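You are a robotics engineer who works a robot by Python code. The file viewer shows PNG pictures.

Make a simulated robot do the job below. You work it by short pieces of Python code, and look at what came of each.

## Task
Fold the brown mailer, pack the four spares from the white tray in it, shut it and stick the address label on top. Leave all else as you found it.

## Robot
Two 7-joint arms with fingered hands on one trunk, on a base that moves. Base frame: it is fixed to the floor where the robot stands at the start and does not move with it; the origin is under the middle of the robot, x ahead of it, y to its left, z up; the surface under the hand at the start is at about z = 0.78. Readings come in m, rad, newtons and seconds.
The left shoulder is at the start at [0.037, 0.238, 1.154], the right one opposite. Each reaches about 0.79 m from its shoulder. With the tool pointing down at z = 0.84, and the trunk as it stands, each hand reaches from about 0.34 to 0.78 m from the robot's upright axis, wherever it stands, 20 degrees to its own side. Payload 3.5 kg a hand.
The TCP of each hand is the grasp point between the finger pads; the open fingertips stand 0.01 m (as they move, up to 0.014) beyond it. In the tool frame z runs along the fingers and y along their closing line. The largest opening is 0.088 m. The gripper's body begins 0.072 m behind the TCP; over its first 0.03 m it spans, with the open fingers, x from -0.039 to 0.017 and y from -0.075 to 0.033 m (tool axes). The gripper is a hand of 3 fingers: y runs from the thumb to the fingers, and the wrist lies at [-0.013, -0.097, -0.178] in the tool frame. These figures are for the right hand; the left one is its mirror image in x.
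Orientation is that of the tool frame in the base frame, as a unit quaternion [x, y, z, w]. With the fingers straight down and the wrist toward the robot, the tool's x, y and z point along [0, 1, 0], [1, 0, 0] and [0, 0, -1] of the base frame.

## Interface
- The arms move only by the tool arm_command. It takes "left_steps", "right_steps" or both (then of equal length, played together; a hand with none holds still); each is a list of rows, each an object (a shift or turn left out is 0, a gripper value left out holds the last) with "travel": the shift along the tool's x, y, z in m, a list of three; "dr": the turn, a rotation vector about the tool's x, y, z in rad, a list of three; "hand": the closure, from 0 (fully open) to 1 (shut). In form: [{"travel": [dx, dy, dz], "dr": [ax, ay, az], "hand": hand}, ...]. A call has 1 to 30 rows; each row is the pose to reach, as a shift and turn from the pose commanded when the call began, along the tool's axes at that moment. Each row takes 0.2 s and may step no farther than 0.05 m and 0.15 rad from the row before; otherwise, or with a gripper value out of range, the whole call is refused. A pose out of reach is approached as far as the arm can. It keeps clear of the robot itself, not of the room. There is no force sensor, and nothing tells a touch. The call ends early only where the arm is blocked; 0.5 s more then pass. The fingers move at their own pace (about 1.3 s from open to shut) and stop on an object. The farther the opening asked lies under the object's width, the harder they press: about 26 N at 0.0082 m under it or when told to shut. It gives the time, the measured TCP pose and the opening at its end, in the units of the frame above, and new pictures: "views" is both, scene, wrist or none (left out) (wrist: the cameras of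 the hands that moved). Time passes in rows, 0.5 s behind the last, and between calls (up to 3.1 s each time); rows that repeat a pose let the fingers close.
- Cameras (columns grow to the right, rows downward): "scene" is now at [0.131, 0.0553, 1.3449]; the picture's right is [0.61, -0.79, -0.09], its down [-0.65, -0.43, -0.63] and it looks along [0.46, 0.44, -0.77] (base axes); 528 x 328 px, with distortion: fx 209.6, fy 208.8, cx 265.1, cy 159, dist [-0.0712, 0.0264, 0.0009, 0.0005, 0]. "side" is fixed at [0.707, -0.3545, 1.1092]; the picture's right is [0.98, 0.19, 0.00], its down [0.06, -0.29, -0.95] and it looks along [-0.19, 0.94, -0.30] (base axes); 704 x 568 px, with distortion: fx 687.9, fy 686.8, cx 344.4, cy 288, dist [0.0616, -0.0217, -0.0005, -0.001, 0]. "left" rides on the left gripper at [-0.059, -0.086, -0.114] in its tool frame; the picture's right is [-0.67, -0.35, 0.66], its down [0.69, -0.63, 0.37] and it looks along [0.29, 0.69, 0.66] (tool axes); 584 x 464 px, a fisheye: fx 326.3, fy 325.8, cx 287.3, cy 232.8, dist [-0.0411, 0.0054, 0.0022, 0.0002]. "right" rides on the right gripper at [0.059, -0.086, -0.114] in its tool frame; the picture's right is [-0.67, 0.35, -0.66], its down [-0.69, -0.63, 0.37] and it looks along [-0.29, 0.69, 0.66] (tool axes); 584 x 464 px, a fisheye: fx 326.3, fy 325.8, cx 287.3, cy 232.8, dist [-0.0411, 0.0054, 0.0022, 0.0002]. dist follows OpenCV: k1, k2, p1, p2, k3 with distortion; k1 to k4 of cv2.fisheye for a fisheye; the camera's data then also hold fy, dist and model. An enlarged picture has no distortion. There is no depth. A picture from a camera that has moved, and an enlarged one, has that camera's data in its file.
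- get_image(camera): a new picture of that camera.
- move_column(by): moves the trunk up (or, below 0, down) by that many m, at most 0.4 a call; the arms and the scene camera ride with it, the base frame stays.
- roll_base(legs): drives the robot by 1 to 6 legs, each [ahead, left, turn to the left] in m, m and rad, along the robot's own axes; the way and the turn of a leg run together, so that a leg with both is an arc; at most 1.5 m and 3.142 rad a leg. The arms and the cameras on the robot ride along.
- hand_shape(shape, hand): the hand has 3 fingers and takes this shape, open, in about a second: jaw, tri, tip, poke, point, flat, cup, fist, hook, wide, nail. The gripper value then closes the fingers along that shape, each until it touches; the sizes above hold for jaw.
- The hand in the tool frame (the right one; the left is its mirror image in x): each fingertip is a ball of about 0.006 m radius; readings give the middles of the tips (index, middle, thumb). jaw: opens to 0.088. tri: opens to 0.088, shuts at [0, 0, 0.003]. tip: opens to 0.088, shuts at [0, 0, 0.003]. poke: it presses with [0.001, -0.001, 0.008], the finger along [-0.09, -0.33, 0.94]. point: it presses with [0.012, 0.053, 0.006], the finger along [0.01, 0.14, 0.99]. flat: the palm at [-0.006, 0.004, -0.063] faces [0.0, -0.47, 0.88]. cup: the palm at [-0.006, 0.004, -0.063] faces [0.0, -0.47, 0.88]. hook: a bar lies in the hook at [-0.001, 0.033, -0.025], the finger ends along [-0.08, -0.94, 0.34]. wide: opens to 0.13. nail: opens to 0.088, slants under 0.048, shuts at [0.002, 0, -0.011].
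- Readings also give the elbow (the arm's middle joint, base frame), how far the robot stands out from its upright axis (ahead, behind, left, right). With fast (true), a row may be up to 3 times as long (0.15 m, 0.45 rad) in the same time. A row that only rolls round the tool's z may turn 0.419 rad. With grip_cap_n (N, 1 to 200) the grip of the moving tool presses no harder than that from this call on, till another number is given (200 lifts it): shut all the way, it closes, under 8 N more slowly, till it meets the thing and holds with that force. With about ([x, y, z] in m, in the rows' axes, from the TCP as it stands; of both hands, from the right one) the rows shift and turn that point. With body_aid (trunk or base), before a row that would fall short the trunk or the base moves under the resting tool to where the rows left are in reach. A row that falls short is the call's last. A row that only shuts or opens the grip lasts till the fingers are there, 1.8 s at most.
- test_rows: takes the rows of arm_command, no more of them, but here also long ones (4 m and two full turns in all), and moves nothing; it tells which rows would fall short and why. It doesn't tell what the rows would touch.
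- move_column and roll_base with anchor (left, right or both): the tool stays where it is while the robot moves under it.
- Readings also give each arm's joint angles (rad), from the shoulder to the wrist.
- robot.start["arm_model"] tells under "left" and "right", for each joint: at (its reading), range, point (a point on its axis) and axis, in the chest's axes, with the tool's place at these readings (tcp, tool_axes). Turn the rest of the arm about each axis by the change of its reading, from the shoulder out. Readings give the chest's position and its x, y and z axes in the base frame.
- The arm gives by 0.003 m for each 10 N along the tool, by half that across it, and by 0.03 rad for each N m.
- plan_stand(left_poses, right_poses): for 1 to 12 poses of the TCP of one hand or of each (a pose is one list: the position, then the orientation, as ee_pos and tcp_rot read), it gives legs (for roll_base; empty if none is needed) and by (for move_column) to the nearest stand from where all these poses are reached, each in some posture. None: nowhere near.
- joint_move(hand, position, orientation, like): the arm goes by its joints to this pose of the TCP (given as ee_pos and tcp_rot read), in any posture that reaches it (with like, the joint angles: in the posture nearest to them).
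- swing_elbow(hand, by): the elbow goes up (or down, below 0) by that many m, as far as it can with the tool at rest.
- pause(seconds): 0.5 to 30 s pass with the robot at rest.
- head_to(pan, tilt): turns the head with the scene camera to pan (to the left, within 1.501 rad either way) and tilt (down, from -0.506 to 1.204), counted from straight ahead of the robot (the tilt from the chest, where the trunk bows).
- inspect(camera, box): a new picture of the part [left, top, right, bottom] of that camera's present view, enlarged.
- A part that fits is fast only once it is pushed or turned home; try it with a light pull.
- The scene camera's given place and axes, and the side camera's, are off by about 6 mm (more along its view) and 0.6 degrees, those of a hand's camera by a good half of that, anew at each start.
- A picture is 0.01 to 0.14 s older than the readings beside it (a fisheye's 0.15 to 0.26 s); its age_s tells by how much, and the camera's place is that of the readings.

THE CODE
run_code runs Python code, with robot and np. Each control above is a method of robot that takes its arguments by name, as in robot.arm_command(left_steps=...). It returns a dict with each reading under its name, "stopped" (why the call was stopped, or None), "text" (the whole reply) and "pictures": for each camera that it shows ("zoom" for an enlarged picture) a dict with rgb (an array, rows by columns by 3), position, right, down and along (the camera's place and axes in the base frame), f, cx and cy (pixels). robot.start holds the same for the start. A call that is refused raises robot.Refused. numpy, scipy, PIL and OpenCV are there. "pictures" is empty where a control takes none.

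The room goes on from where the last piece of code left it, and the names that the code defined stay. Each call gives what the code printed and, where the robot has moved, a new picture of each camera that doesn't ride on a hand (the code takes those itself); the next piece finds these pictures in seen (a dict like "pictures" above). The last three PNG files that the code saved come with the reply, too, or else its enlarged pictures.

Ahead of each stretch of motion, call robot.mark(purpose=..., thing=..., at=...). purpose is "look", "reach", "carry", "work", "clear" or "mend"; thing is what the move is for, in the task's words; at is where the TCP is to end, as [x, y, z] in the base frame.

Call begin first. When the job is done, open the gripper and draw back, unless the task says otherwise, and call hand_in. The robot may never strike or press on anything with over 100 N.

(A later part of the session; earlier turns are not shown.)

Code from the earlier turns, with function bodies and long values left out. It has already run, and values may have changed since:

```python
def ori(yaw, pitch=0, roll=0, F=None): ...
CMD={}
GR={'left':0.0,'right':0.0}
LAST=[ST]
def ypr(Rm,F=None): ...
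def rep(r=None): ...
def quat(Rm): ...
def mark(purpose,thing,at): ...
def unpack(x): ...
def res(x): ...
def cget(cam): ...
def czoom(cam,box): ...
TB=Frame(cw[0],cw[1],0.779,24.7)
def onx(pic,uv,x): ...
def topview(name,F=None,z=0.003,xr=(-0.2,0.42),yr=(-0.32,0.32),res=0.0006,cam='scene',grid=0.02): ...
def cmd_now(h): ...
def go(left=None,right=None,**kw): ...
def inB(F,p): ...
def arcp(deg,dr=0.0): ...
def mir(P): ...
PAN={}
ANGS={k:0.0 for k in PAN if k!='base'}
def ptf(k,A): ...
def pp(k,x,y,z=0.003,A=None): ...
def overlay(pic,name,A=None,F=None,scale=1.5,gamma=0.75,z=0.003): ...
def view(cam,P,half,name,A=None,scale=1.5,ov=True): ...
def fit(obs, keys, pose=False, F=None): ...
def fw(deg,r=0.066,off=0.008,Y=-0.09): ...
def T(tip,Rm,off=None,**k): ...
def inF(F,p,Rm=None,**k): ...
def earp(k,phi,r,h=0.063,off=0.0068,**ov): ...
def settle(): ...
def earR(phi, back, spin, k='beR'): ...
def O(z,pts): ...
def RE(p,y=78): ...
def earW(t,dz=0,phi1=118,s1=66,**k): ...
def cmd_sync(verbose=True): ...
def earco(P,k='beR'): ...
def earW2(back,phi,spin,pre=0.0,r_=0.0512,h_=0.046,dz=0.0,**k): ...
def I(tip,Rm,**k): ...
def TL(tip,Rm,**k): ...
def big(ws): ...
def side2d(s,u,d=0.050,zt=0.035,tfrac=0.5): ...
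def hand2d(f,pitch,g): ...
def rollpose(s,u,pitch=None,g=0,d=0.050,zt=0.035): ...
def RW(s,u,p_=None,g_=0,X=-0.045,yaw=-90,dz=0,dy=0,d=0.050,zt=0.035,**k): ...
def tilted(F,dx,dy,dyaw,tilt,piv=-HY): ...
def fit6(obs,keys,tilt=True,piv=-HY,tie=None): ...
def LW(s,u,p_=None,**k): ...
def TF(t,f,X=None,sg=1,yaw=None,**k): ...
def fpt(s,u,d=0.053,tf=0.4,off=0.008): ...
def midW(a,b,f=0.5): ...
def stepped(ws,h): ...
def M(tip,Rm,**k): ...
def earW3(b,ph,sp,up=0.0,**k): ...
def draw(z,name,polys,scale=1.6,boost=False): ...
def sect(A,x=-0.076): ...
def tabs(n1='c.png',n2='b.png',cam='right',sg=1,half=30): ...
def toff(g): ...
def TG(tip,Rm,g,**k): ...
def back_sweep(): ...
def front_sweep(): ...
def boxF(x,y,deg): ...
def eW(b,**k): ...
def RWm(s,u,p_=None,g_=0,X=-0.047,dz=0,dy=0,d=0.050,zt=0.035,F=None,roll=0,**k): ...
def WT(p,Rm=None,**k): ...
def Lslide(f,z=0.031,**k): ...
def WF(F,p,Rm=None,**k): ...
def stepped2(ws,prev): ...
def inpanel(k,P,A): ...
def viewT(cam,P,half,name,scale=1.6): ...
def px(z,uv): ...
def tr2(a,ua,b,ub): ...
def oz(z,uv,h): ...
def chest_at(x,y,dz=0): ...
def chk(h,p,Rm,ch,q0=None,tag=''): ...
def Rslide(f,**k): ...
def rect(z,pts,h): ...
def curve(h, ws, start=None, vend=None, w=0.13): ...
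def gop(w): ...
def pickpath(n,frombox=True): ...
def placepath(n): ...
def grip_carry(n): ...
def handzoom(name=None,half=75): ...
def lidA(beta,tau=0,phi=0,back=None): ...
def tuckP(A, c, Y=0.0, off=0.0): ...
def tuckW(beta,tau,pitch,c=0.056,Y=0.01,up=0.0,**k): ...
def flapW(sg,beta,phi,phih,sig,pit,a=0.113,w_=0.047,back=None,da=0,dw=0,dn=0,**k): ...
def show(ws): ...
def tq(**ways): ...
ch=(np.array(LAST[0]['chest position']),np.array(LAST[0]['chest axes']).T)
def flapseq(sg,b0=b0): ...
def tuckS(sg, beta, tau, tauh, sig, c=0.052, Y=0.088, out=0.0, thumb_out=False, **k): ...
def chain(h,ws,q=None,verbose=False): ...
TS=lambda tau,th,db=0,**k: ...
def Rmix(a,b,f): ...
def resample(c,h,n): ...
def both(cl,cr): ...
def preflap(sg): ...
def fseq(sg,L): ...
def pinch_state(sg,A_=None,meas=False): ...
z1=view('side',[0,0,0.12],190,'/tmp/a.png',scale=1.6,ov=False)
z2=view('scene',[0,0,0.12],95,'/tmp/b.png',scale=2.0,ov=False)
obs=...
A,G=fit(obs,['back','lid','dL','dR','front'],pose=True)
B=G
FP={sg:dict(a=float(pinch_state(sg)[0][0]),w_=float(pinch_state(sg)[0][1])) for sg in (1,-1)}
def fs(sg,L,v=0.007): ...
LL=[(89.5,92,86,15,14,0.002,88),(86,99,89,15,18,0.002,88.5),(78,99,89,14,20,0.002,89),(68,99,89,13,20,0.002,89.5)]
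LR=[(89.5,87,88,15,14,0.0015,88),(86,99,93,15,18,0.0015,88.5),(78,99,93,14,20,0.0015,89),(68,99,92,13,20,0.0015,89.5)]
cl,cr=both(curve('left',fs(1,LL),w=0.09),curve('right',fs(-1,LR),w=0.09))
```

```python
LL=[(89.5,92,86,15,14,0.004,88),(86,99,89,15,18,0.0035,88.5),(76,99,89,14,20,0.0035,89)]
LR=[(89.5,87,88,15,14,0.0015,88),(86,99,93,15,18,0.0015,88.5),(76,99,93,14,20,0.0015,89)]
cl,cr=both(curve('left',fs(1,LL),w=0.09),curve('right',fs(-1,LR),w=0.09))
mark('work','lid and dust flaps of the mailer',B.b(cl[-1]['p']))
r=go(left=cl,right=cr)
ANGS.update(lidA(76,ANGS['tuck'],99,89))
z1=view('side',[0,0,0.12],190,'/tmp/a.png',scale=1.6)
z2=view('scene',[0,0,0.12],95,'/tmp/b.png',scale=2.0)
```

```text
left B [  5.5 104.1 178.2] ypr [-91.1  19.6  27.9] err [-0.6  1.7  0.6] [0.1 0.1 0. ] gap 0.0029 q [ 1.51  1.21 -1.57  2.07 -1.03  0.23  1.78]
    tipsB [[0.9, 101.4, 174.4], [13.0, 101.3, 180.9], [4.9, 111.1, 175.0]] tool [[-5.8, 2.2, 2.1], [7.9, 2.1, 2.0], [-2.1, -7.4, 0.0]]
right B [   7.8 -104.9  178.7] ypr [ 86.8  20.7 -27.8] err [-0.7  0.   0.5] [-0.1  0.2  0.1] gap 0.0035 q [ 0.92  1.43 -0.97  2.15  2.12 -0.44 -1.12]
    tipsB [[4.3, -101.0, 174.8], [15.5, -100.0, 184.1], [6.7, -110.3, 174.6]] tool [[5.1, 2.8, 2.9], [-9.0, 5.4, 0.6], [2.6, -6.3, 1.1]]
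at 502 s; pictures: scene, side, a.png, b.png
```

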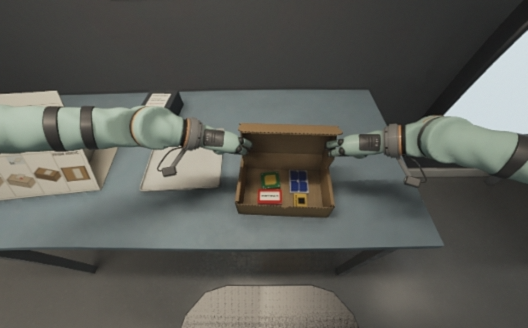

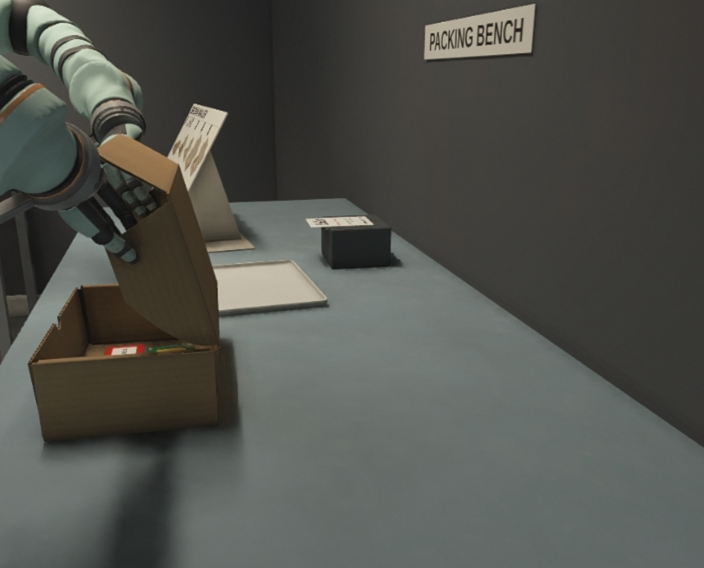

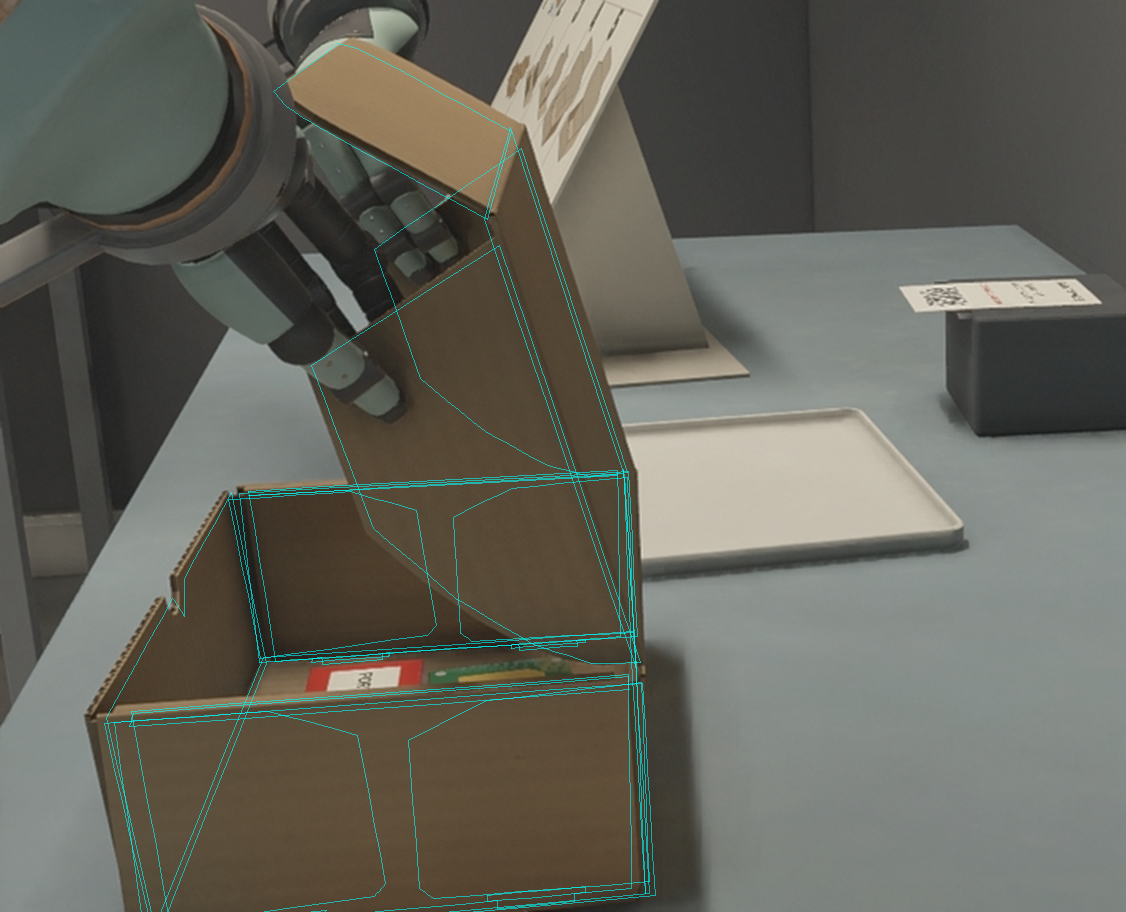

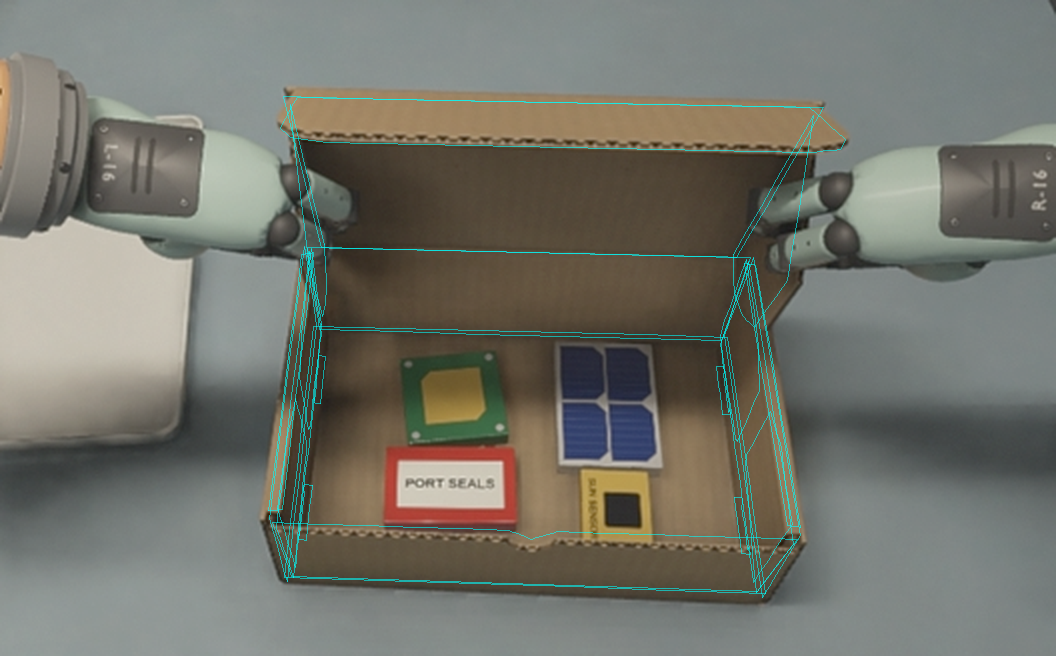

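```python
z1=view('side',[0,0,0.12],190,'/tmp/a.png',scale=1.6,ov=False)
z2=view('scene',[0,0,0.12],95,'/tmp/b.png',scale=2.0,ov=False)
z3=view('scene',[0.02,-0.11,0.13],40,'/tmp/c.png',scale=1.5,ov=False)
```

```text
at 502 s; pictures: a.png, b.png, c.png
```

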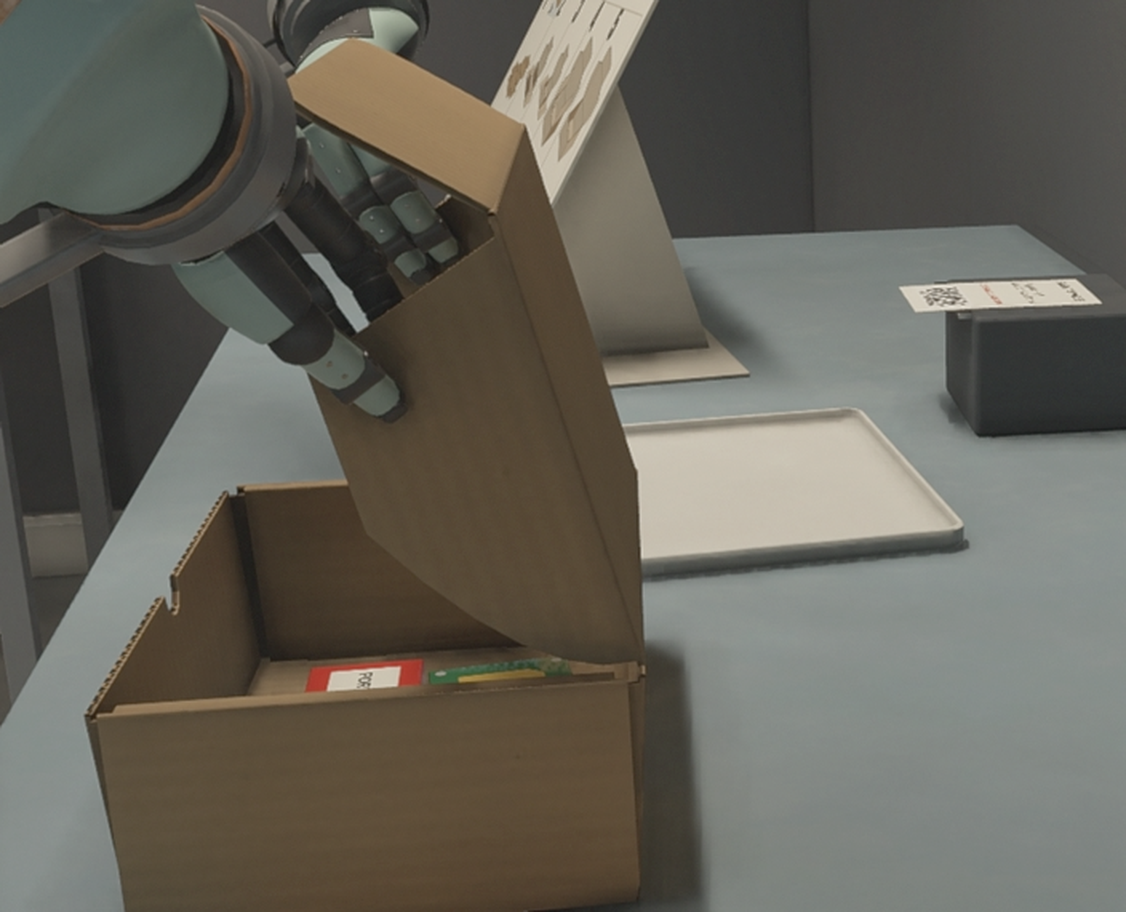

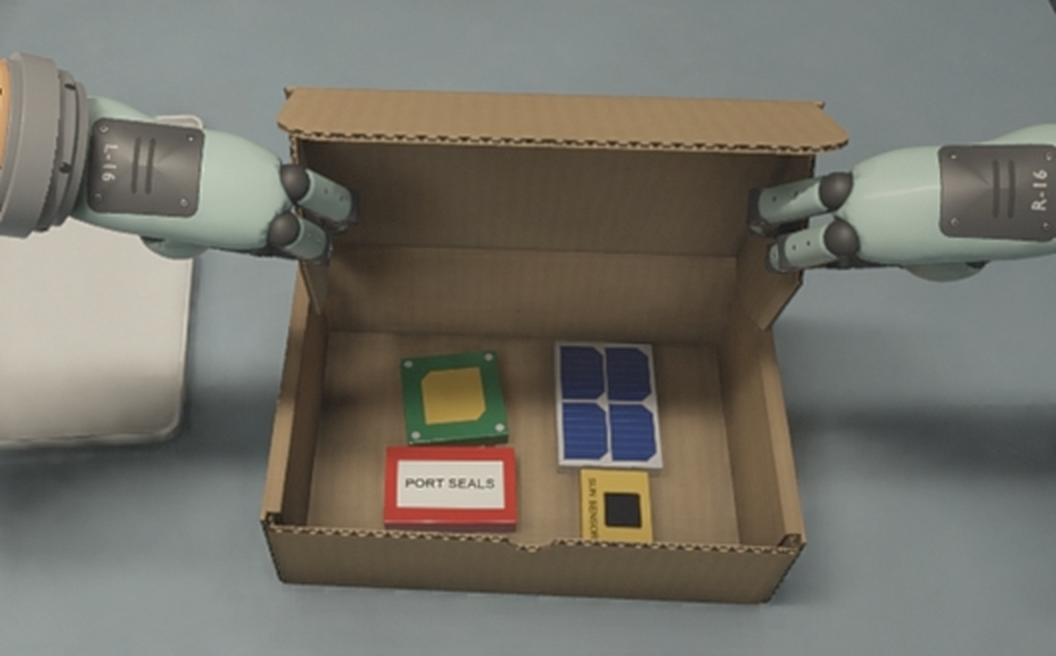

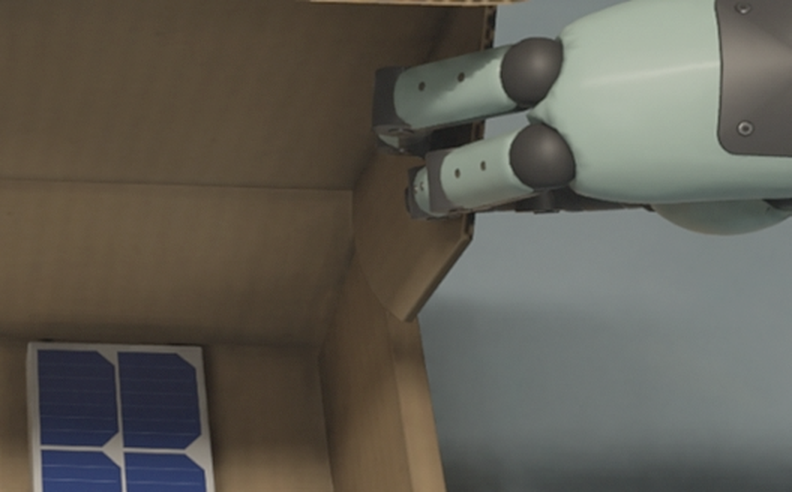

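```python
obs=[(z2,(281,580),'front',-0.0788,0.12,0),(z2,(768,601),'front',-0.0788,-0.12,0),(z2,(533,548),'front',-0.1455,0,0.0015),(z2,(262,522),'front',-0.1565,0.12,0),(z2,(804,546),'front',-0.1565,-0.12,0),
(z2,(330,331),'base',0.0755,0.115,0.003),(z2,(720,343),'base',0.0755,-0.115,0.003),
(z2,(766,329),'dR',0.2244,-0.1804,0.0015),(z2,(801,283),'dR',0.2803,-0.1804,0.0015),(z2,(320,314),'dL',0.2244,0.1804,0.0015),(z2,(286,89),'lid',0.311,0.1125,0.0015),(z2,(824,103),'lid',0.311,-0.1125,0.0015),
(z1,(365,532),'dR',0.2244,-0.1804,0),(z1,(495,237),'dR',0.302,-0.1125,0),(z1,(493,212),'lid',0.311,-0.1125,0.0015),(z1,(524,125),'lid',0.311,0.1125,0.0015),
(z1,(88,717),'front',-0.1565,-0.12,0.0015),(z1,(225,492),'front',-0.1565,0.12,0.0015),(z1,(638,897),'base',0.0788,-0.1235,0.0),(z1,(642,668),'back',0.157,-0.12,0.0015),(z1,(637,470),'back',0.157,0.12,0.0)]
A,G=fit(obs,['back','lid','dL','dR','front'],pose=True)
overlay(z1,'/tmp/a.png',A,F=G,scale=1.6); overlay(z2,'/tmp/b.png',A,F=G,scale=2.0)
```

```text
fit {'back': np.float64(87.5), 'lid': np.float64(15.8), 'dL': np.float64(99.5), 'dR': np.float64(95.4), 'front': np.float64(85.6)} pose [-1.7  0.5 -0.7] res [ 3.6  1.1 -6.   1.  -2.2 -0.9  3.3  4.1 -3.9  3.3 -1.1  0.4 -2.3  1.3
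  0.1 -0.1 -0.2 -1.  -0.1 -1.1 -0.6 -0.6 -0.3 -0.1  1.1  0.9  3.1  5.7
 -0.9  2.9 -1.2  0.5  1.8 -0.1  1.5  0.   1.6  3.8 -2.7  5.6 -1.4 -0.2]
at 502 s; pictures: a.png, b.png
```

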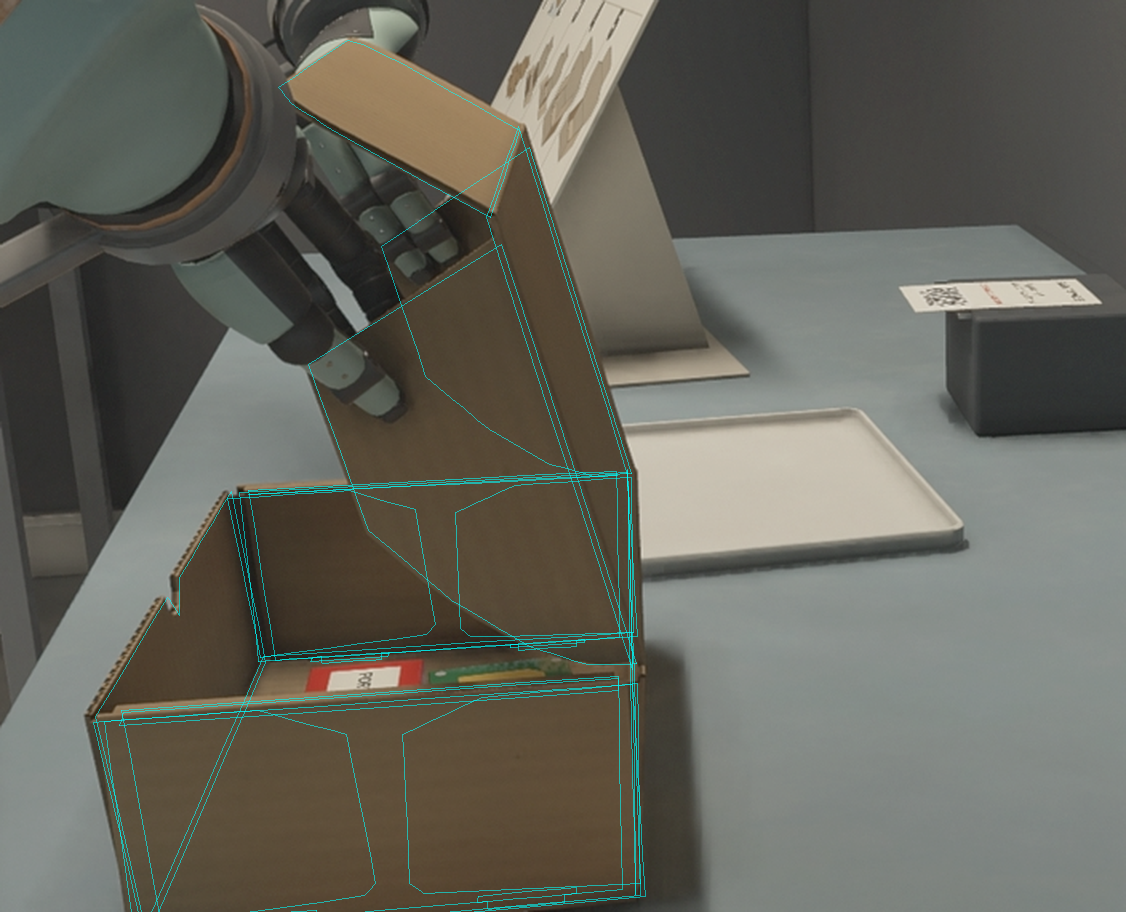

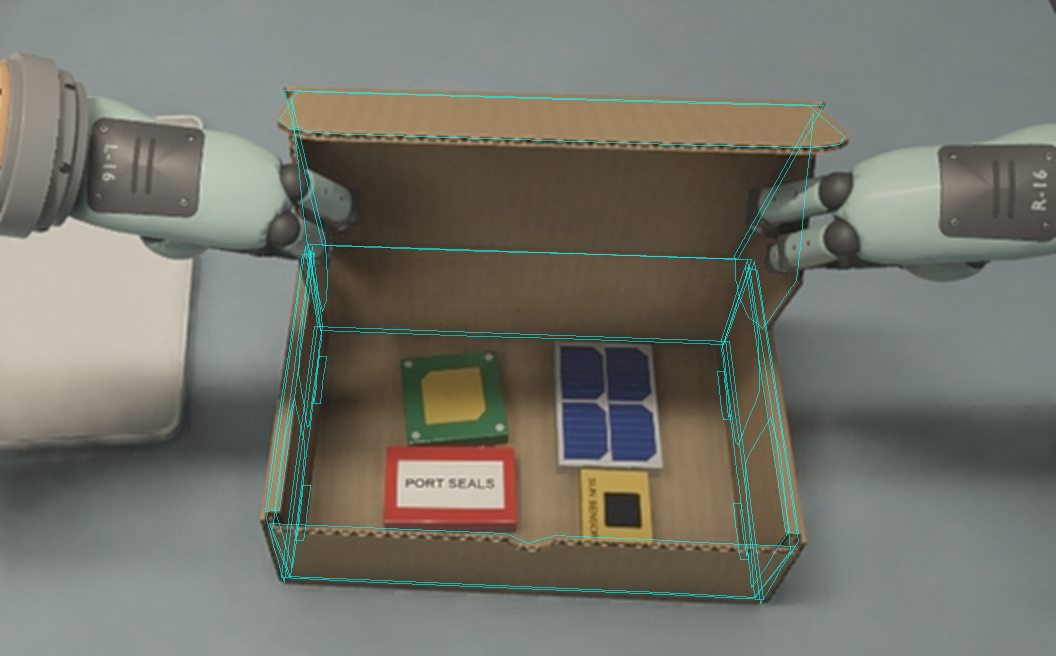

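```python
B=G; ANGS.update({k:A[k] for k in ('back','lid','dL','dR','front')})
for sg in (1,-1):
    print(pinch_state(sg)); print(pinch_state(sg,meas=True)[0])
FP={sg:dict(a=float(pinch_state(sg)[0][0]),w_=float(pinch_state(sg)[0][1])) for sg in (1,-1)}
LL=[(be,98.5,89,sig,20,0.0035,bk) for be,sig,bk in ((68,14,88),(58,13.5,88.5),(48,13,89),(40,13,89),(32,13,89))]
LR=[(be,97,92,sig,20,0.003,bk) for be,sig,bk in ((68,14,88),(58,13.5,88.5),(48,13,89),(40,13,89),(32,13,89))]
cl,cr=both(curve('left',fs(1,LL,0.009),w=0.09),curve('right',fs(-1,LR,0.009),w=0.09))
print(len(cl),tq(left=cl,right=cr))
for h,c_ in (('left',cl),('right',cr)): print(np.round(B.b(CMD[h][0])*1000,1),ypr(CMD[h][1]),[(np.round(B.b(x['p'])*1000).astype(int).tolist(),ypr(x['R']).tolist()) for x in c_])
for h,c_ in (('left',cl),('right',cr)):
    x=c_[-1]; sx=-1 if h=='left' else 1
    print(h,'cam T',np.round(TB.b(x['p']+x['R']@np.array([sx*0.059,-0.086,-0.114])),3),'wrist T',np.round(TB.b(x['p']+x['R']@np.array([-sx*0.013,-0.097,-0.178])),3))
```

```text
(array([0.1100153 , 0.05139574, 0.00307915]), array([ 0.253, -0.953,  0.166]), array([0.328, 0.246, 0.912]), array([-0.91 , -0.177,  0.375]))
[0.11074561 0.05162331 0.00135661]
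(array([0.10947724, 0.04581899, 0.00393556]), array([-0.253,  0.966, -0.051]), array([0.334, 0.137, 0.933]), array([-0.908, -0.219,  0.357]))
[0.11012172 0.04640957 0.00386906]
11 every row is in reach
[  6.6 102.  177.6] [-90.4  19.7  28. ] [([0, 102, 172], [-90.8, 19.7, 31.7]), ([-7, 102, 166], [-91.1, 19.6, 35.4]), ([-13, 103, 160], [-91.3, 19.4, 39.2]), ([-19, 102, 153], [-91.3, 19.3, 43.0]), ([-24, 102, 146], [-91.4, 19.2, 46.9]), ([-29, 102, 138], [-91.5, 19.0, 50.7]), ([-33, 102, 130], [-91.7, 18.9, 54.6]), ([-36, 102, 122], [-91.9, 18.6, 58.7]), ([-39, 102, 114], [-92.1, 18.3, 62.8]), ([-41, 102, 105], [-92.5, 17.9, 66.9]), ([-42, 102, 96], [-93.0, 17.4, 71.0])]
[  11.5 -105.3  178.2] [ 87.4  20.8 -28. ] [([5, -105, 173], [87.5, 20.9, -31.7]), ([-2, -105, 167], [87.6, 20.9, -35.4]), ([-8, -105, 161], [87.5, 21.1, -39.2]), ([-14, -105, 155], [87.3, 21.3, -43.1]), ([-19, -105, 148], [87.2, 21.6, -46.9]), ([-24, -105, 141], [86.9, 21.9, -50.7]), ([-29, -105, 133], [86.6, 22.3, -54.6]), ([-32, -105, 125], [86.3, 22.7, -58.6]), ([-35, -105, 117], [85.7, 23.3, -62.7]), ([-37, -105, 109], [85.0, 24.1, -66.8]), ([-39, -105, 100], [84.0, 25.2, -70.9])]
left cam T [0.05  0.647 0.068] wrist T [0.022 0.68  0.154]
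right cam T [0.025 0.202 0.066] wrist T [-0.007  0.17   0.152]
at 502 s; pictures: scene, side
```

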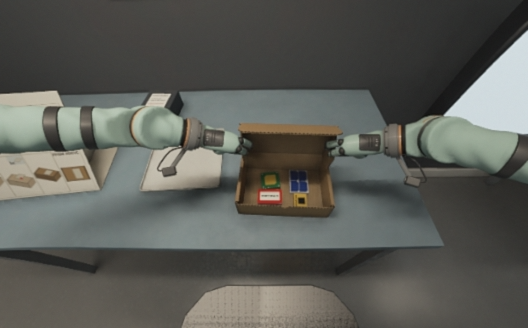

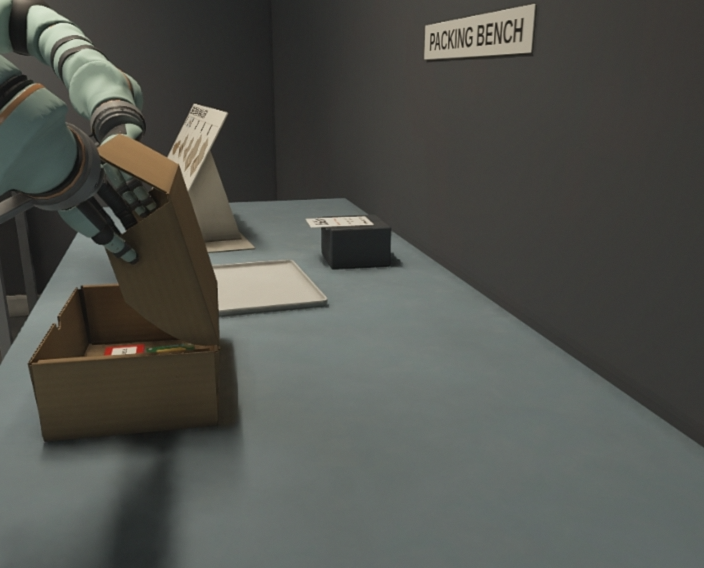

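```python
LL=[(be,98.5,89,sig,20,0.0035,bk) for be,sig,bk in ((68,14,88),(58,13.5,88.5),(48,13,89),(40,13,89),(33.5,13,89))]
LR=[(be,97,92,sig,20,0.003,bk) for be,sig,bk in ((68,14,88),(58,13.5,88.5),(48,13,89),(40,13,89),(33.5,13,89))]
cl,cr=both(curve('left',fs(1,LL,0.008),w=0.08),curve('right',fs(-1,LR,0.008),w=0.08))
mark('work','lid and dust flaps of the mailer',B.b(cl[-1]['p']))
r=go(left=cl,right=cr)
ANGS.update(lidA(33.5,ANGS['tuck'],98,89))
z1=view('side',[0,0,0.10],190,'/tmp/a.png',scale=1.6)
z2=view('scene',[-0.02,0,0.10],95,'/tmp/b.png',scale=2.0)
```

```text
left B [-41.8 104.6 100.2] ypr [-91.6  18.4  69.5] err [0.2 2.2 0.7] [-0.3  0.   0.4] gap 0.0024 q [ 1.46  1.04 -2.11  2.23 -0.96 -0.9   1.36]
    tipsB [[-42.7, 101.9, 94.3], [-36.8, 101.7, 108.4], [-38.8, 111.7, 98.4]] tool [[-5.8, 2.2, 2.1], [9.5, 2.1, 2.7], [-0.7, -7.8, 0.8]]
right B [ -40.2 -105.4  104. ] ypr [ 83.3  25.6 -69.1] err [-1.5 -0.4  0.5] [ 0.3  0.2 -0.3] gap 0.0036 q [ 0.14  1.16 -0.65  2.28  0.58  0.   -1.  ]
    tipsB [[-40.3, -101.6, 98.7], [-38.1, -100.5, 113.0], [-37.8, -110.3, 101.6]] tool [[5.1, 2.8, 2.9], [-9.0, 5.4, 0.6], [1.2, -5.7, 1.3]]
at 504 s; pictures: scene, side, a.png, b.png
```

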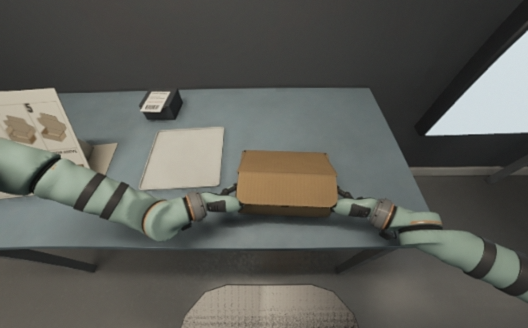

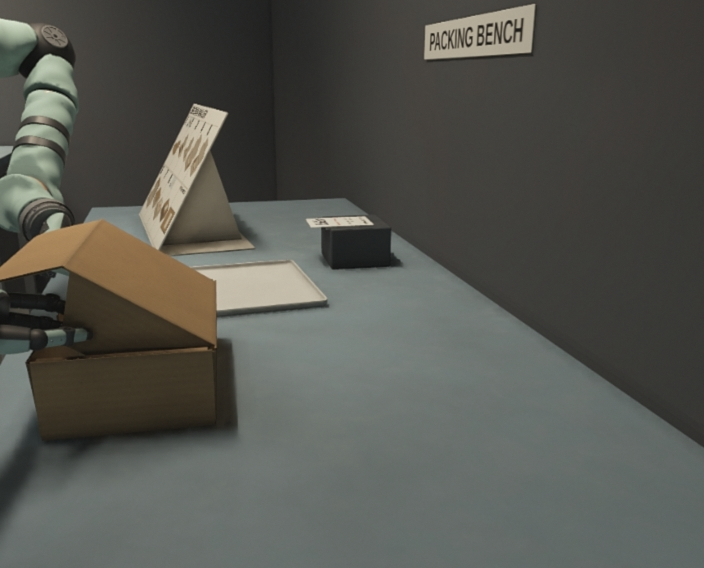

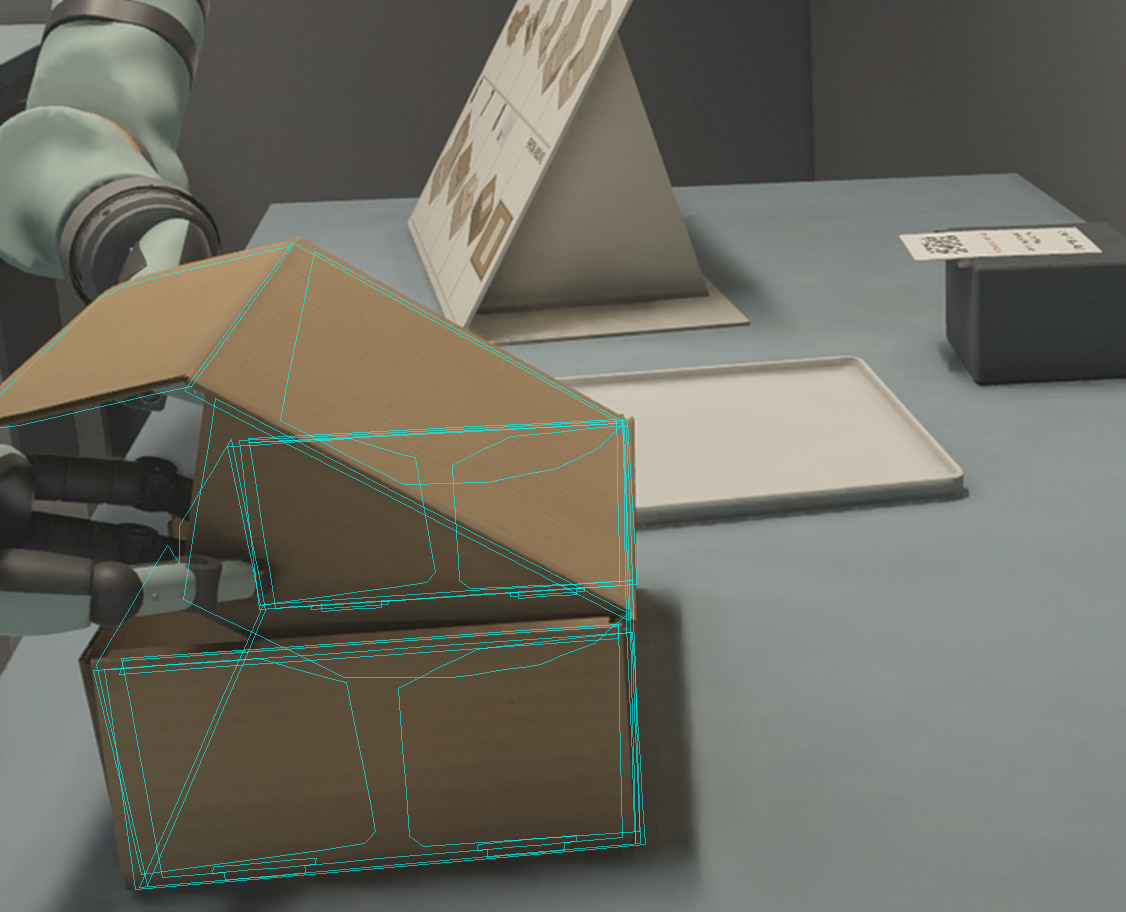

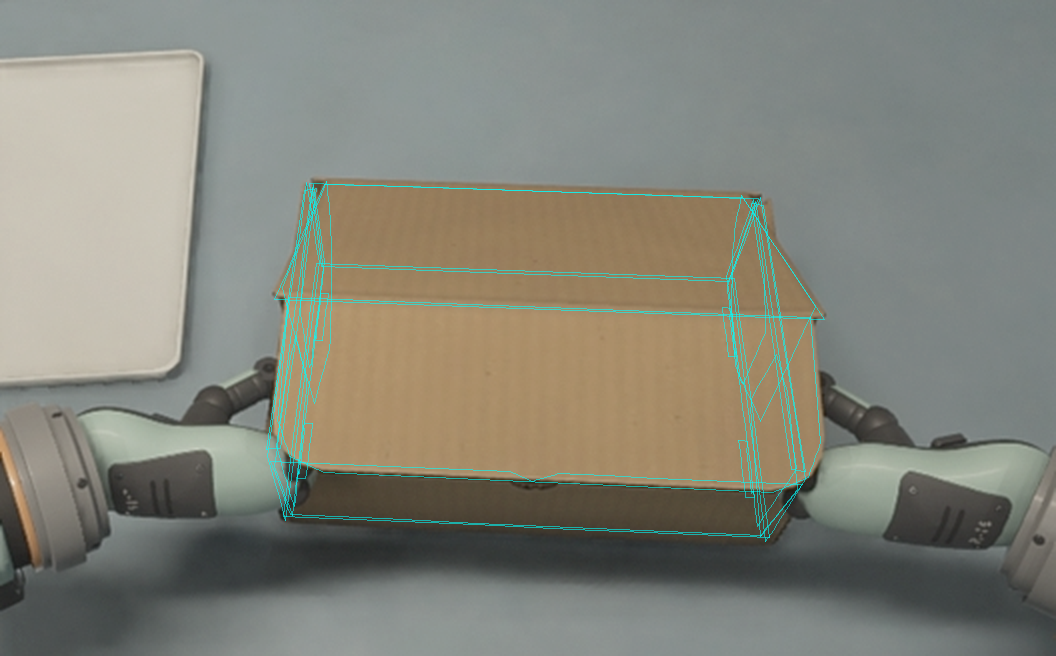

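```python
z1=view('side',[0,0,0.10],190,'/tmp/a.png',scale=1.6,ov=False)
z2=view('scene',[-0.02,0,0.10],95,'/tmp/b.png',scale=2.0,ov=False)
print(LAST[0].keys())
```

```text
dict_keys(['stopped', 'text', 'clock', 'left_ee_pos', 'left_tcp_rot', 'left_finger_gap', 'left_shape', 'left_fingertips', 'left_joint angles', 'left_elbow', 'right_ee_pos', 'right_tcp_rot', 'right_finger_gap', 'right_shape', 'right_fingertips', 'right_joint angles', 'right_elbow', "left joints allow a turn about the tool's z of", "right joints allow a turn about the tool's z of", 'trunk travel left (down, up)', 'robot x, y, heading', 'stands out', 'chest position', 'chest axes', 'head pan, tilt', 'pictures'])
at 504 s; pictures: a.png, b.png
```

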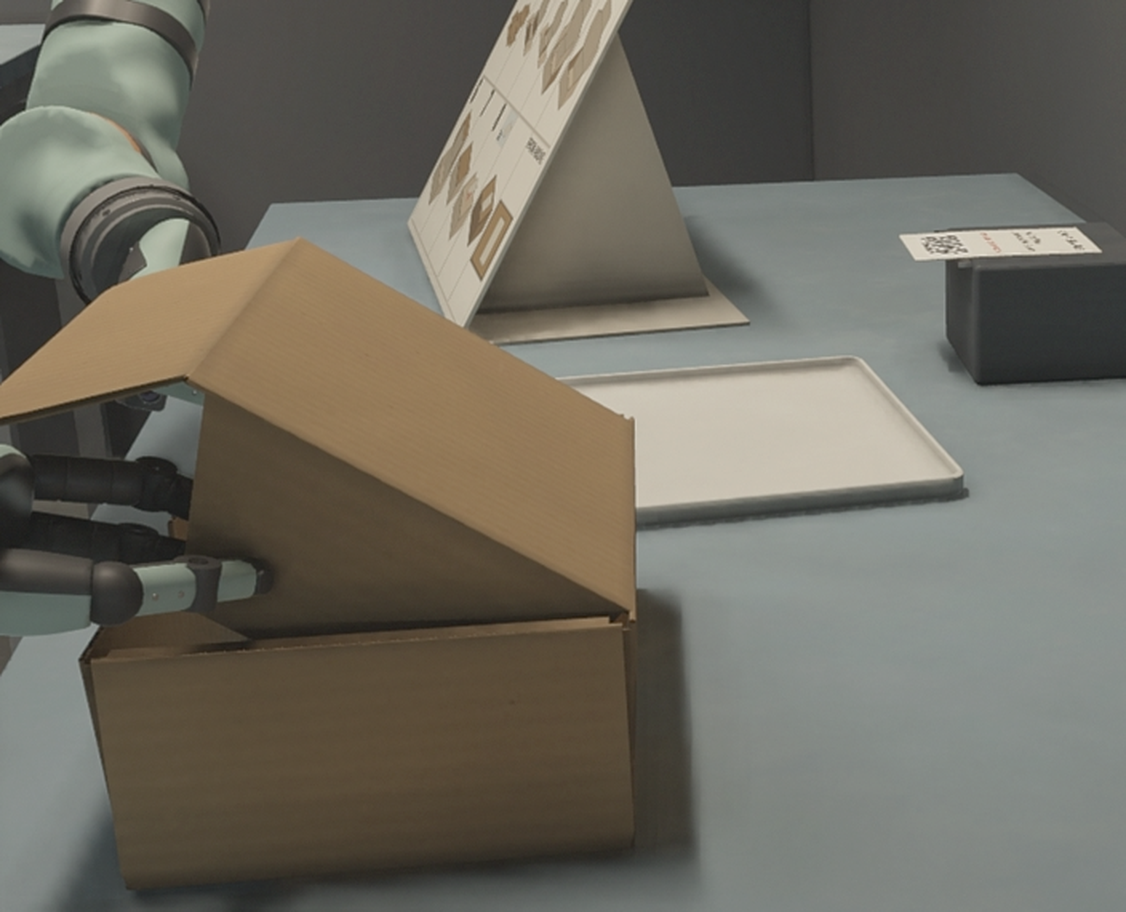

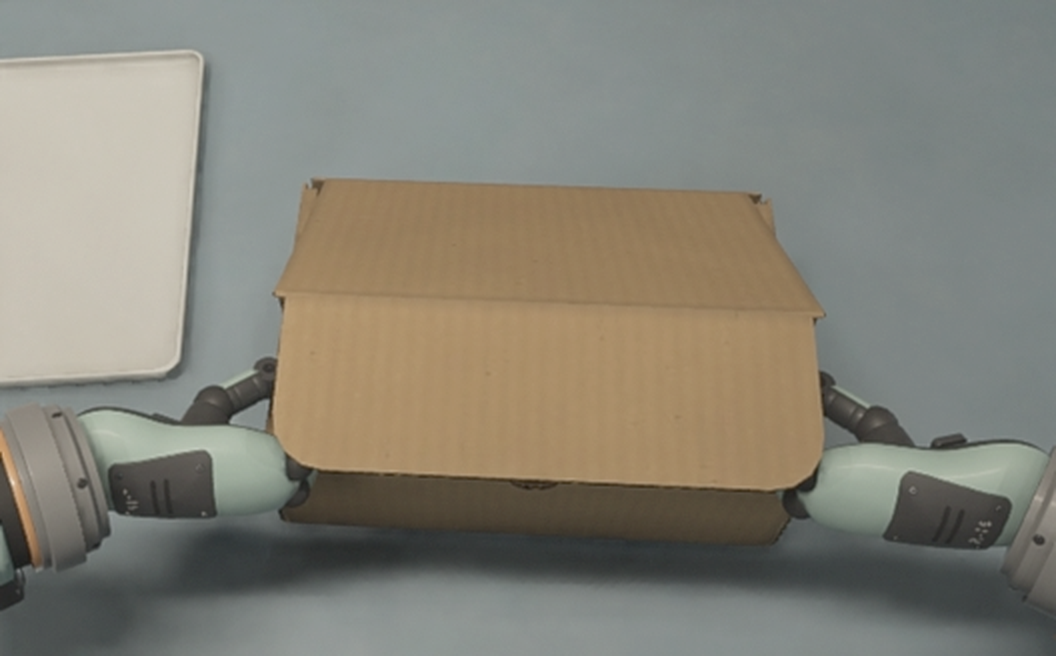

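```python
obs=[(z2,(281,518),'front',-0.0788,0.12,0),(z2,(775,543),'front',-0.0788,-0.12,0),(z2,(533,488),'front',-0.1455,0,0.0015),
(z2,(274,293),'lid',0.311,0.1125,0.0015),(z2,(825,316),'lid',0.311,-0.1125,0.0015),(z2,(311,179),'back',0.157,0.12,0.0015),(z2,(761,195),'back',0.157,-0.12,0.0015),
(z2,(315,469),'tuck',0.383,0.086,0.0),(z2,(775,490),'tuck',0.383,-0.086,0.0),
(z1,(188,377),'lid',0.311,-0.1125,0.0),(z1,(299,238),'lid',0.311,0.1125,0.0),(z1,(81,660),'front',-0.1565,-0.12,0.0015),(z1,(633,846),'base',0.0788,-0.1235,0.0),(z1,(128,888),'base',-0.0788,-0.1235,0.0),(z1,(633,620),'back',0.157,-0.12,0.0015),(z1,(633,418),'back',0.157,0.12,0.0),(z1,(105,293),'tuck',0.377,0.1,0.0)]
A,G=fit(obs,['back','lid','tuck','front'],pose=True)
print('beta',180-A['back']-A['lid'])
overlay(z1,'/tmp/a.png',A,F=G,scale=1.6); overlay(z2,'/tmp/b.png',A,F=G,scale=2.0)
print(ch)
```

```text
fit {'back': np.float64(87.2), 'lid': np.float64(59.4), 'tuck': np.float64(46.0), 'front': np.float64(85.6)} pose [-2.8  0.7  0.1] res [ 3.5  4.1 -6.9  1.7 -0.9  1.  -0.5  2.4 -0.9  0.7 -1.2  1.4 -2.3  0.6
  3.6  2.6 -1.6  1.3  0.5  3.6 -2.5 -0.6  0.9  3.  -0.3  2.9  3.   4.5
 -1.3  2.9 -2.7 -0.3 10.7 -5.3]
beta 33.40078707416418
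(array([-0.0614,  0.1696,  1.1491]), array([[ 0.8998, -0.417 ,  0.1281],
       [ 0.413 ,  0.9089,  0.0576],
       [-0.1404,  0.0011,  0.9901]]))
at 504 s; pictures: a.png, b.png
```

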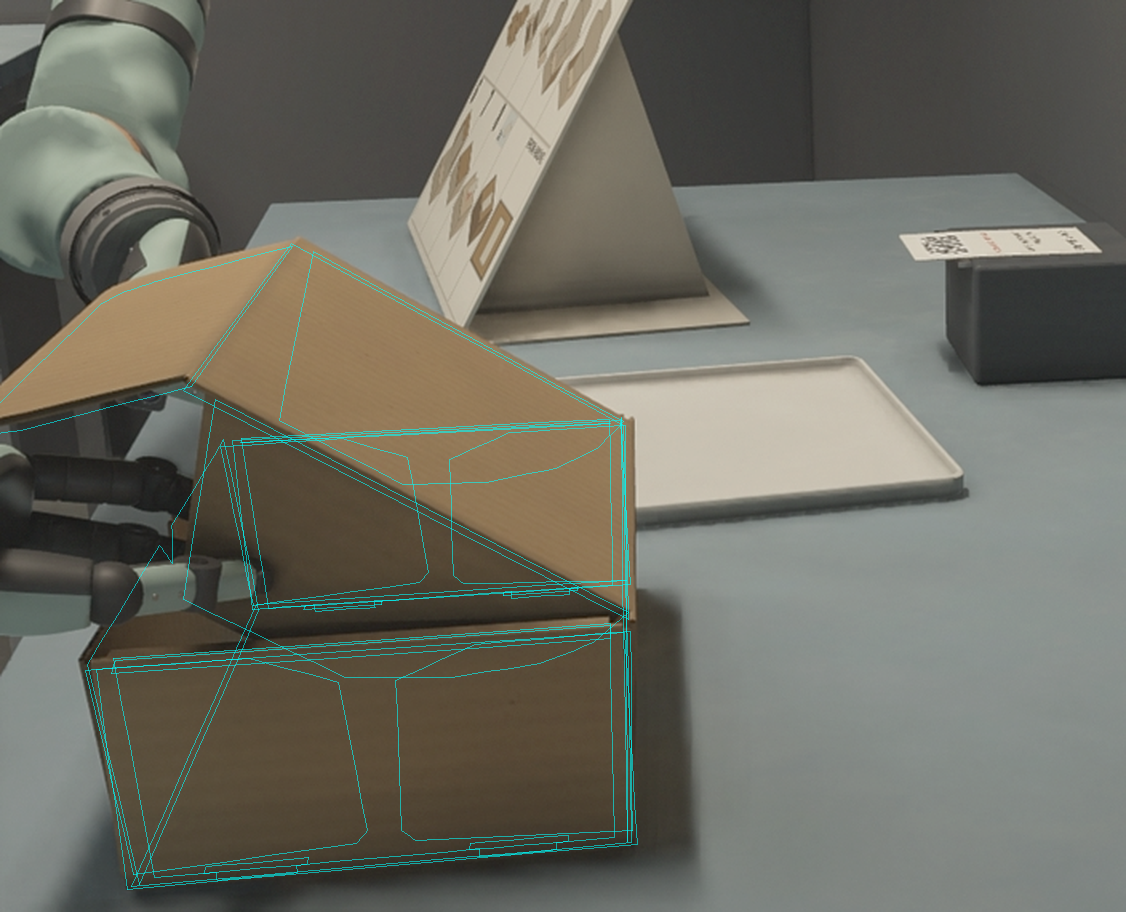

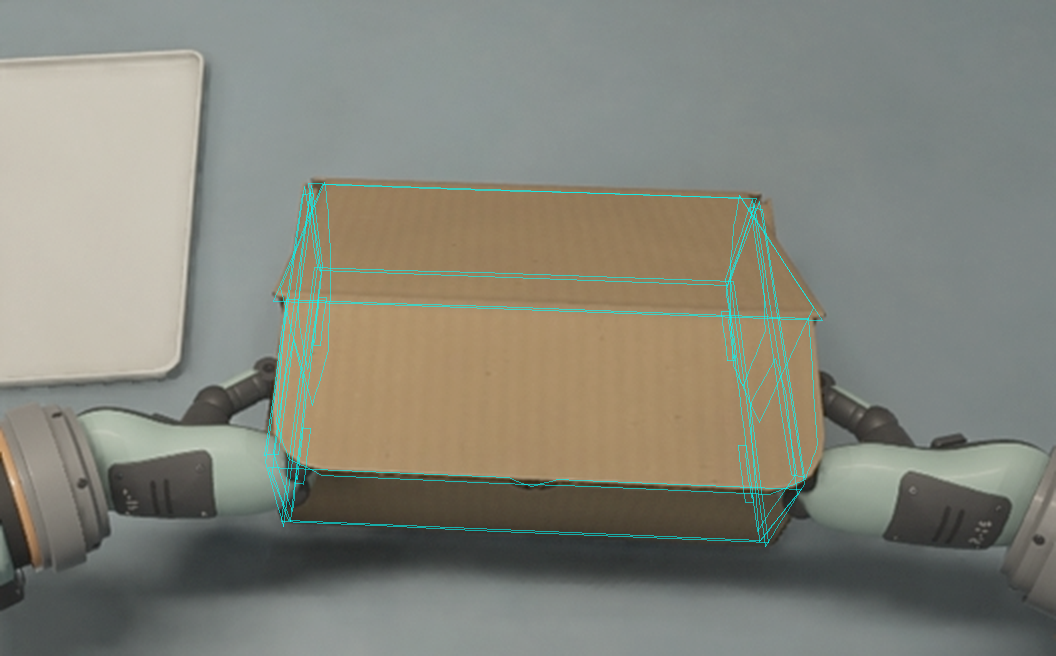

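```python
B=G; ANGS.update(lidA(33.8,44.5,95,87.2)); ANGS['front']=85.6
from matplotlib.path import Path as _P
```

```text
Traceback (most recent call last):
  File "code220", line 2, in <module>
    from matplotlib.path import Path as _P
ModuleNotFoundError: No module named 'matplotlib'
at 504 s; pictures: none, as the robot has not moved
```

```python
import cv2
def hand_spheres(h,g):
    sx=1 if h=='right' else -1; yf=0.0063+0.0433*(1-g); yt=0.0067+0.0437*(1-g); S=[]
    def cap(a,b,r0,r1,n,tag):
        for f in np.linspace(0,1,n): S.append((np.array(a)*(1-f)+np.array(b)*f,r0*(1-f)+r1*f,tag))
    for xt,xk in ((0.005,0.011),(-0.009,-0.015)):
        pip=((xt+xk)/2,0.55*yf+0.026,-0.028)
        cap((xt,yf,0.003),pip,0.006,0.008,4,'finger'); cap(pip,(xk,0.022,-0.058),0.008,0.009,4,'fing2')
    ip=(0,-(0.6*yt+0.018),-0.024); cap((0,-yt,0.003),ip,0.006,0.008,4,'thumb'); cap(ip,(0,-0.04,-0.06),0.008,0.014,4,'thumb2')
    for y in (-0.05,-0.02,0.008):
        for z in (-0.085,-0.11): S.append((np.array([-0.008,y-(0.02 if z<-0.1 else 0),z]),0.028,'body'))
    S.append((np.array([-0.013,-0.097,-0.178]),0.055,'wrist')); S.append((np.array([-0.01,-0.06,-0.135]),0.045,'flange')); S.append((np.array([0.059,-0.086,-0.118]),0.028,'cam'))
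    return np.array([s[0]*[sx,1,1] for s in S]),np.array([s[1] for s in S]),[s[2] for s in S]
def pdist(k,P,A_):
    Rk,t=ptf(k,A_); L=(P-t)@Rk; poly=np.array(PAN[k]['poly'],np.float32)*1000; out=[]
    for l in L:
        d=cv2.pointPolygonTest(poly,(float(l[0]*1000),float(l[1]*1000)),True)/1000
        out.append(np.hypot(max(-d,0),max(abs(l[2]-0.0015)-0.0015,0)))
    return np.array(out)
def clear(h,x,A_=None,keys=('lid','tuck','dL','dR','front','back','sL','sR','tL','tR'),top=2):
    A_=A_ or ANGS; C,r,tag=hand_spheres(h,x['g'] if x['g'] is not None else GR[h]); P=B.b(x['p']+C@x['R'].T); res=[]
    for k in keys:
        d=pdist(k,P,A_)-r; i=d.argmin(); res.append((round(d[i]*1000),k,tag[i]))
    d=P[:,2]-r; i=d.argmin(); res.append((round(d[i]*1000),'bench',tag[i]))
    return sorted(res)[:top]
print(np.round(pp('lid',0.2,0.05,0.001,ANGS),4), np.round(ptf('lid',ANGS)[0]@np.array([0.2,0.05,0.001])+ptf('lid',ANGS)[1],4))
print(clear('right',dict(p=CMD['right'][0],R=CMD['right'][1],g=1),top=5))
def tuckW(beta,tau,pitch,g,c=0.045,gapT=0.0,Y=0.0,back=None,**k):
    A_=lidA(beta,tau,90,back); return TG(tuckP(A_,c,Y,off=0.0075+gapT),ori(0,pitch,0),g,**k)
def fgap(x,beta,back=None):
    A_=lidA(beta,0,90,back); Rk,t=ptf('lid',A_); yf=0.0063+0.0433*(1-x['g']); P=B.b(x['p']+x['R']@np.array([0,yf,0.003])); l=(P-t)@Rk
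    return round((l[0]-0.157)*1000,1),round((-l[2]-0.006)*1000,1)
for g in (0.45,0.35):
  for be,tau in ((33.8,44.5),(33,60),(32,75),(31,90),(30.5,105),(27,104),(23,102)):
    best=min(np.arange(-10,50,0.25),key=lambda p_:abs(fgap(tuckW(be,tau,p_,g),be)[1])); x=tuckW(be,tau,best,g)
    print(g,be,tau,'pitch',best,'TCP',np.round(B.b(x['p'])*1000),'fingers a,gap',fgap(x,be),'thumb',np.round(tuckP(lidA(be,tau),0.045,0,0.0075)*1000),'tuck tip',np.round(tuckP(lidA(be,tau),0.074,0,0.0015)*1000))
print('front top inner',np.round(pp('front',-0.1565,0,0.003,ANGS)*1000,1),'back top outer',np.round(pp('back',0.157,0,0,ANGS)*1000,1))
```

```text
[0.0472 0.05   0.1039] [0.0472 0.05   0.1039]
[(-5, 'dR', 'thumb'), (0, 'tuck', 'body'), (15, 'tR', 'thumb'), (19, 'sR', 'thumb'), (24, 'front', 'fing2')]
0.45 33.8 44.5 pitch -0.75 TCP [-58.  -0. 166.] fingers a,gap (np.float64(138.4), np.float64(0.1)) thumb [-89.   0. 165.] tuck tip [-116.    0.  153.]
0.45 33 60 pitch 10.25 TCP [-58.  -0. 158.] fingers a,gap (np.float64(137.0), np.float64(-0.0)) thumb [-88.   0. 151.] tuck tip [-111.    0.  132.]
0.45 32 75 pitch 19.5 TCP [-56.  -0. 150.] fingers a,gap (np.float64(133.7), np.float64(-0.1)) thumb [-85.   0. 137.] tuck tip [-102.    0.  113.]
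0.45 31 90 pitch 26.0 TCP [-51.   0. 141.] fingers a,gap (np.float64(127.5), np.float64(-0.0)) thumb [-78.   0. 126.] tuck tip [-88.   0.  98.]
0.45 30.5 105 pitch 27.25 TCP [-42.  -0. 134.] fingers a,gap (np.float64(116.8), np.float64(-0.0)) thumb [-69.   0. 118.] tuck tip [-71.   0.  89.]
0.45 27 104 pitch 31.0 TCP [-46.   0. 127.] fingers a,gap (np.float64(117.8), np.float64(0.0)) thumb [-72.   0. 109.] tuck tip [-72.   0.  80.]
0.45 23 102 pitch 35.0 TCP [-51.   0. 118.] fingers a,gap (np.float64(119.3), np.float64(-0.0)) thumb [-75.   0.  99.] tuck tip [-74.   0.  69.]
0.35 33.8 44.5 pitch -5.25 TCP [-54.   0. 163.] fingers a,gap (np.float64(128.4), np.float64(0.1)) thumb [-89.   0. 165.] tuck tip [-116.    0.  153.]
0.35 33 60 pitch 4.0 TCP [-53.   0. 155.] fingers a,gap (np.float64(125.8), np.float64(0.1)) thumb [-88.   0. 151.] tuck tip [-111.    0.  132.]
0.35 32 75 pitch 11.5 TCP [-51.  -0. 146.] fingers a,gap (np.float64(121.2), np.float64(0.1)) thumb [-85.   0. 137.] tuck tip [-102.    0.  113.]
0.35 31 90 pitch 16.25 TCP [-45.  -0. 138.] fingers a,gap (np.float64(113.6), np.float64(-0.1)) thumb [-78.   0. 126.] tuck tip [-88.   0.  98.]
0.35 30.5 105 pitch 17.5 TCP [-36.  -0. 131.] fingers a,gap (np.float64(102.8), np.float64(0.0)) thumb [-69.   0. 118.] tuck tip [-71.   0.  89.]
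0.35 27 104 pitch 21.0 TCP [-40.   0. 124.] fingers a,gap (np.float64(103.6), np.float64(-0.0)) thumb [-72.   0. 109.] tuck tip [-72.   0.  80.]
0.35 23 102 pitch 25.0 TCP [-44.   0. 116.] fingers a,gap (np.float64(105.1), np.float64(-0.1)) thumb [-75.   0.  99.] tuck tip [-74.   0.  69.]
front top inner [-83.3   0.   79.1] back top outer [84.1  0.  79.5]
at 504 s; pictures: none, as the robot has not moved
```

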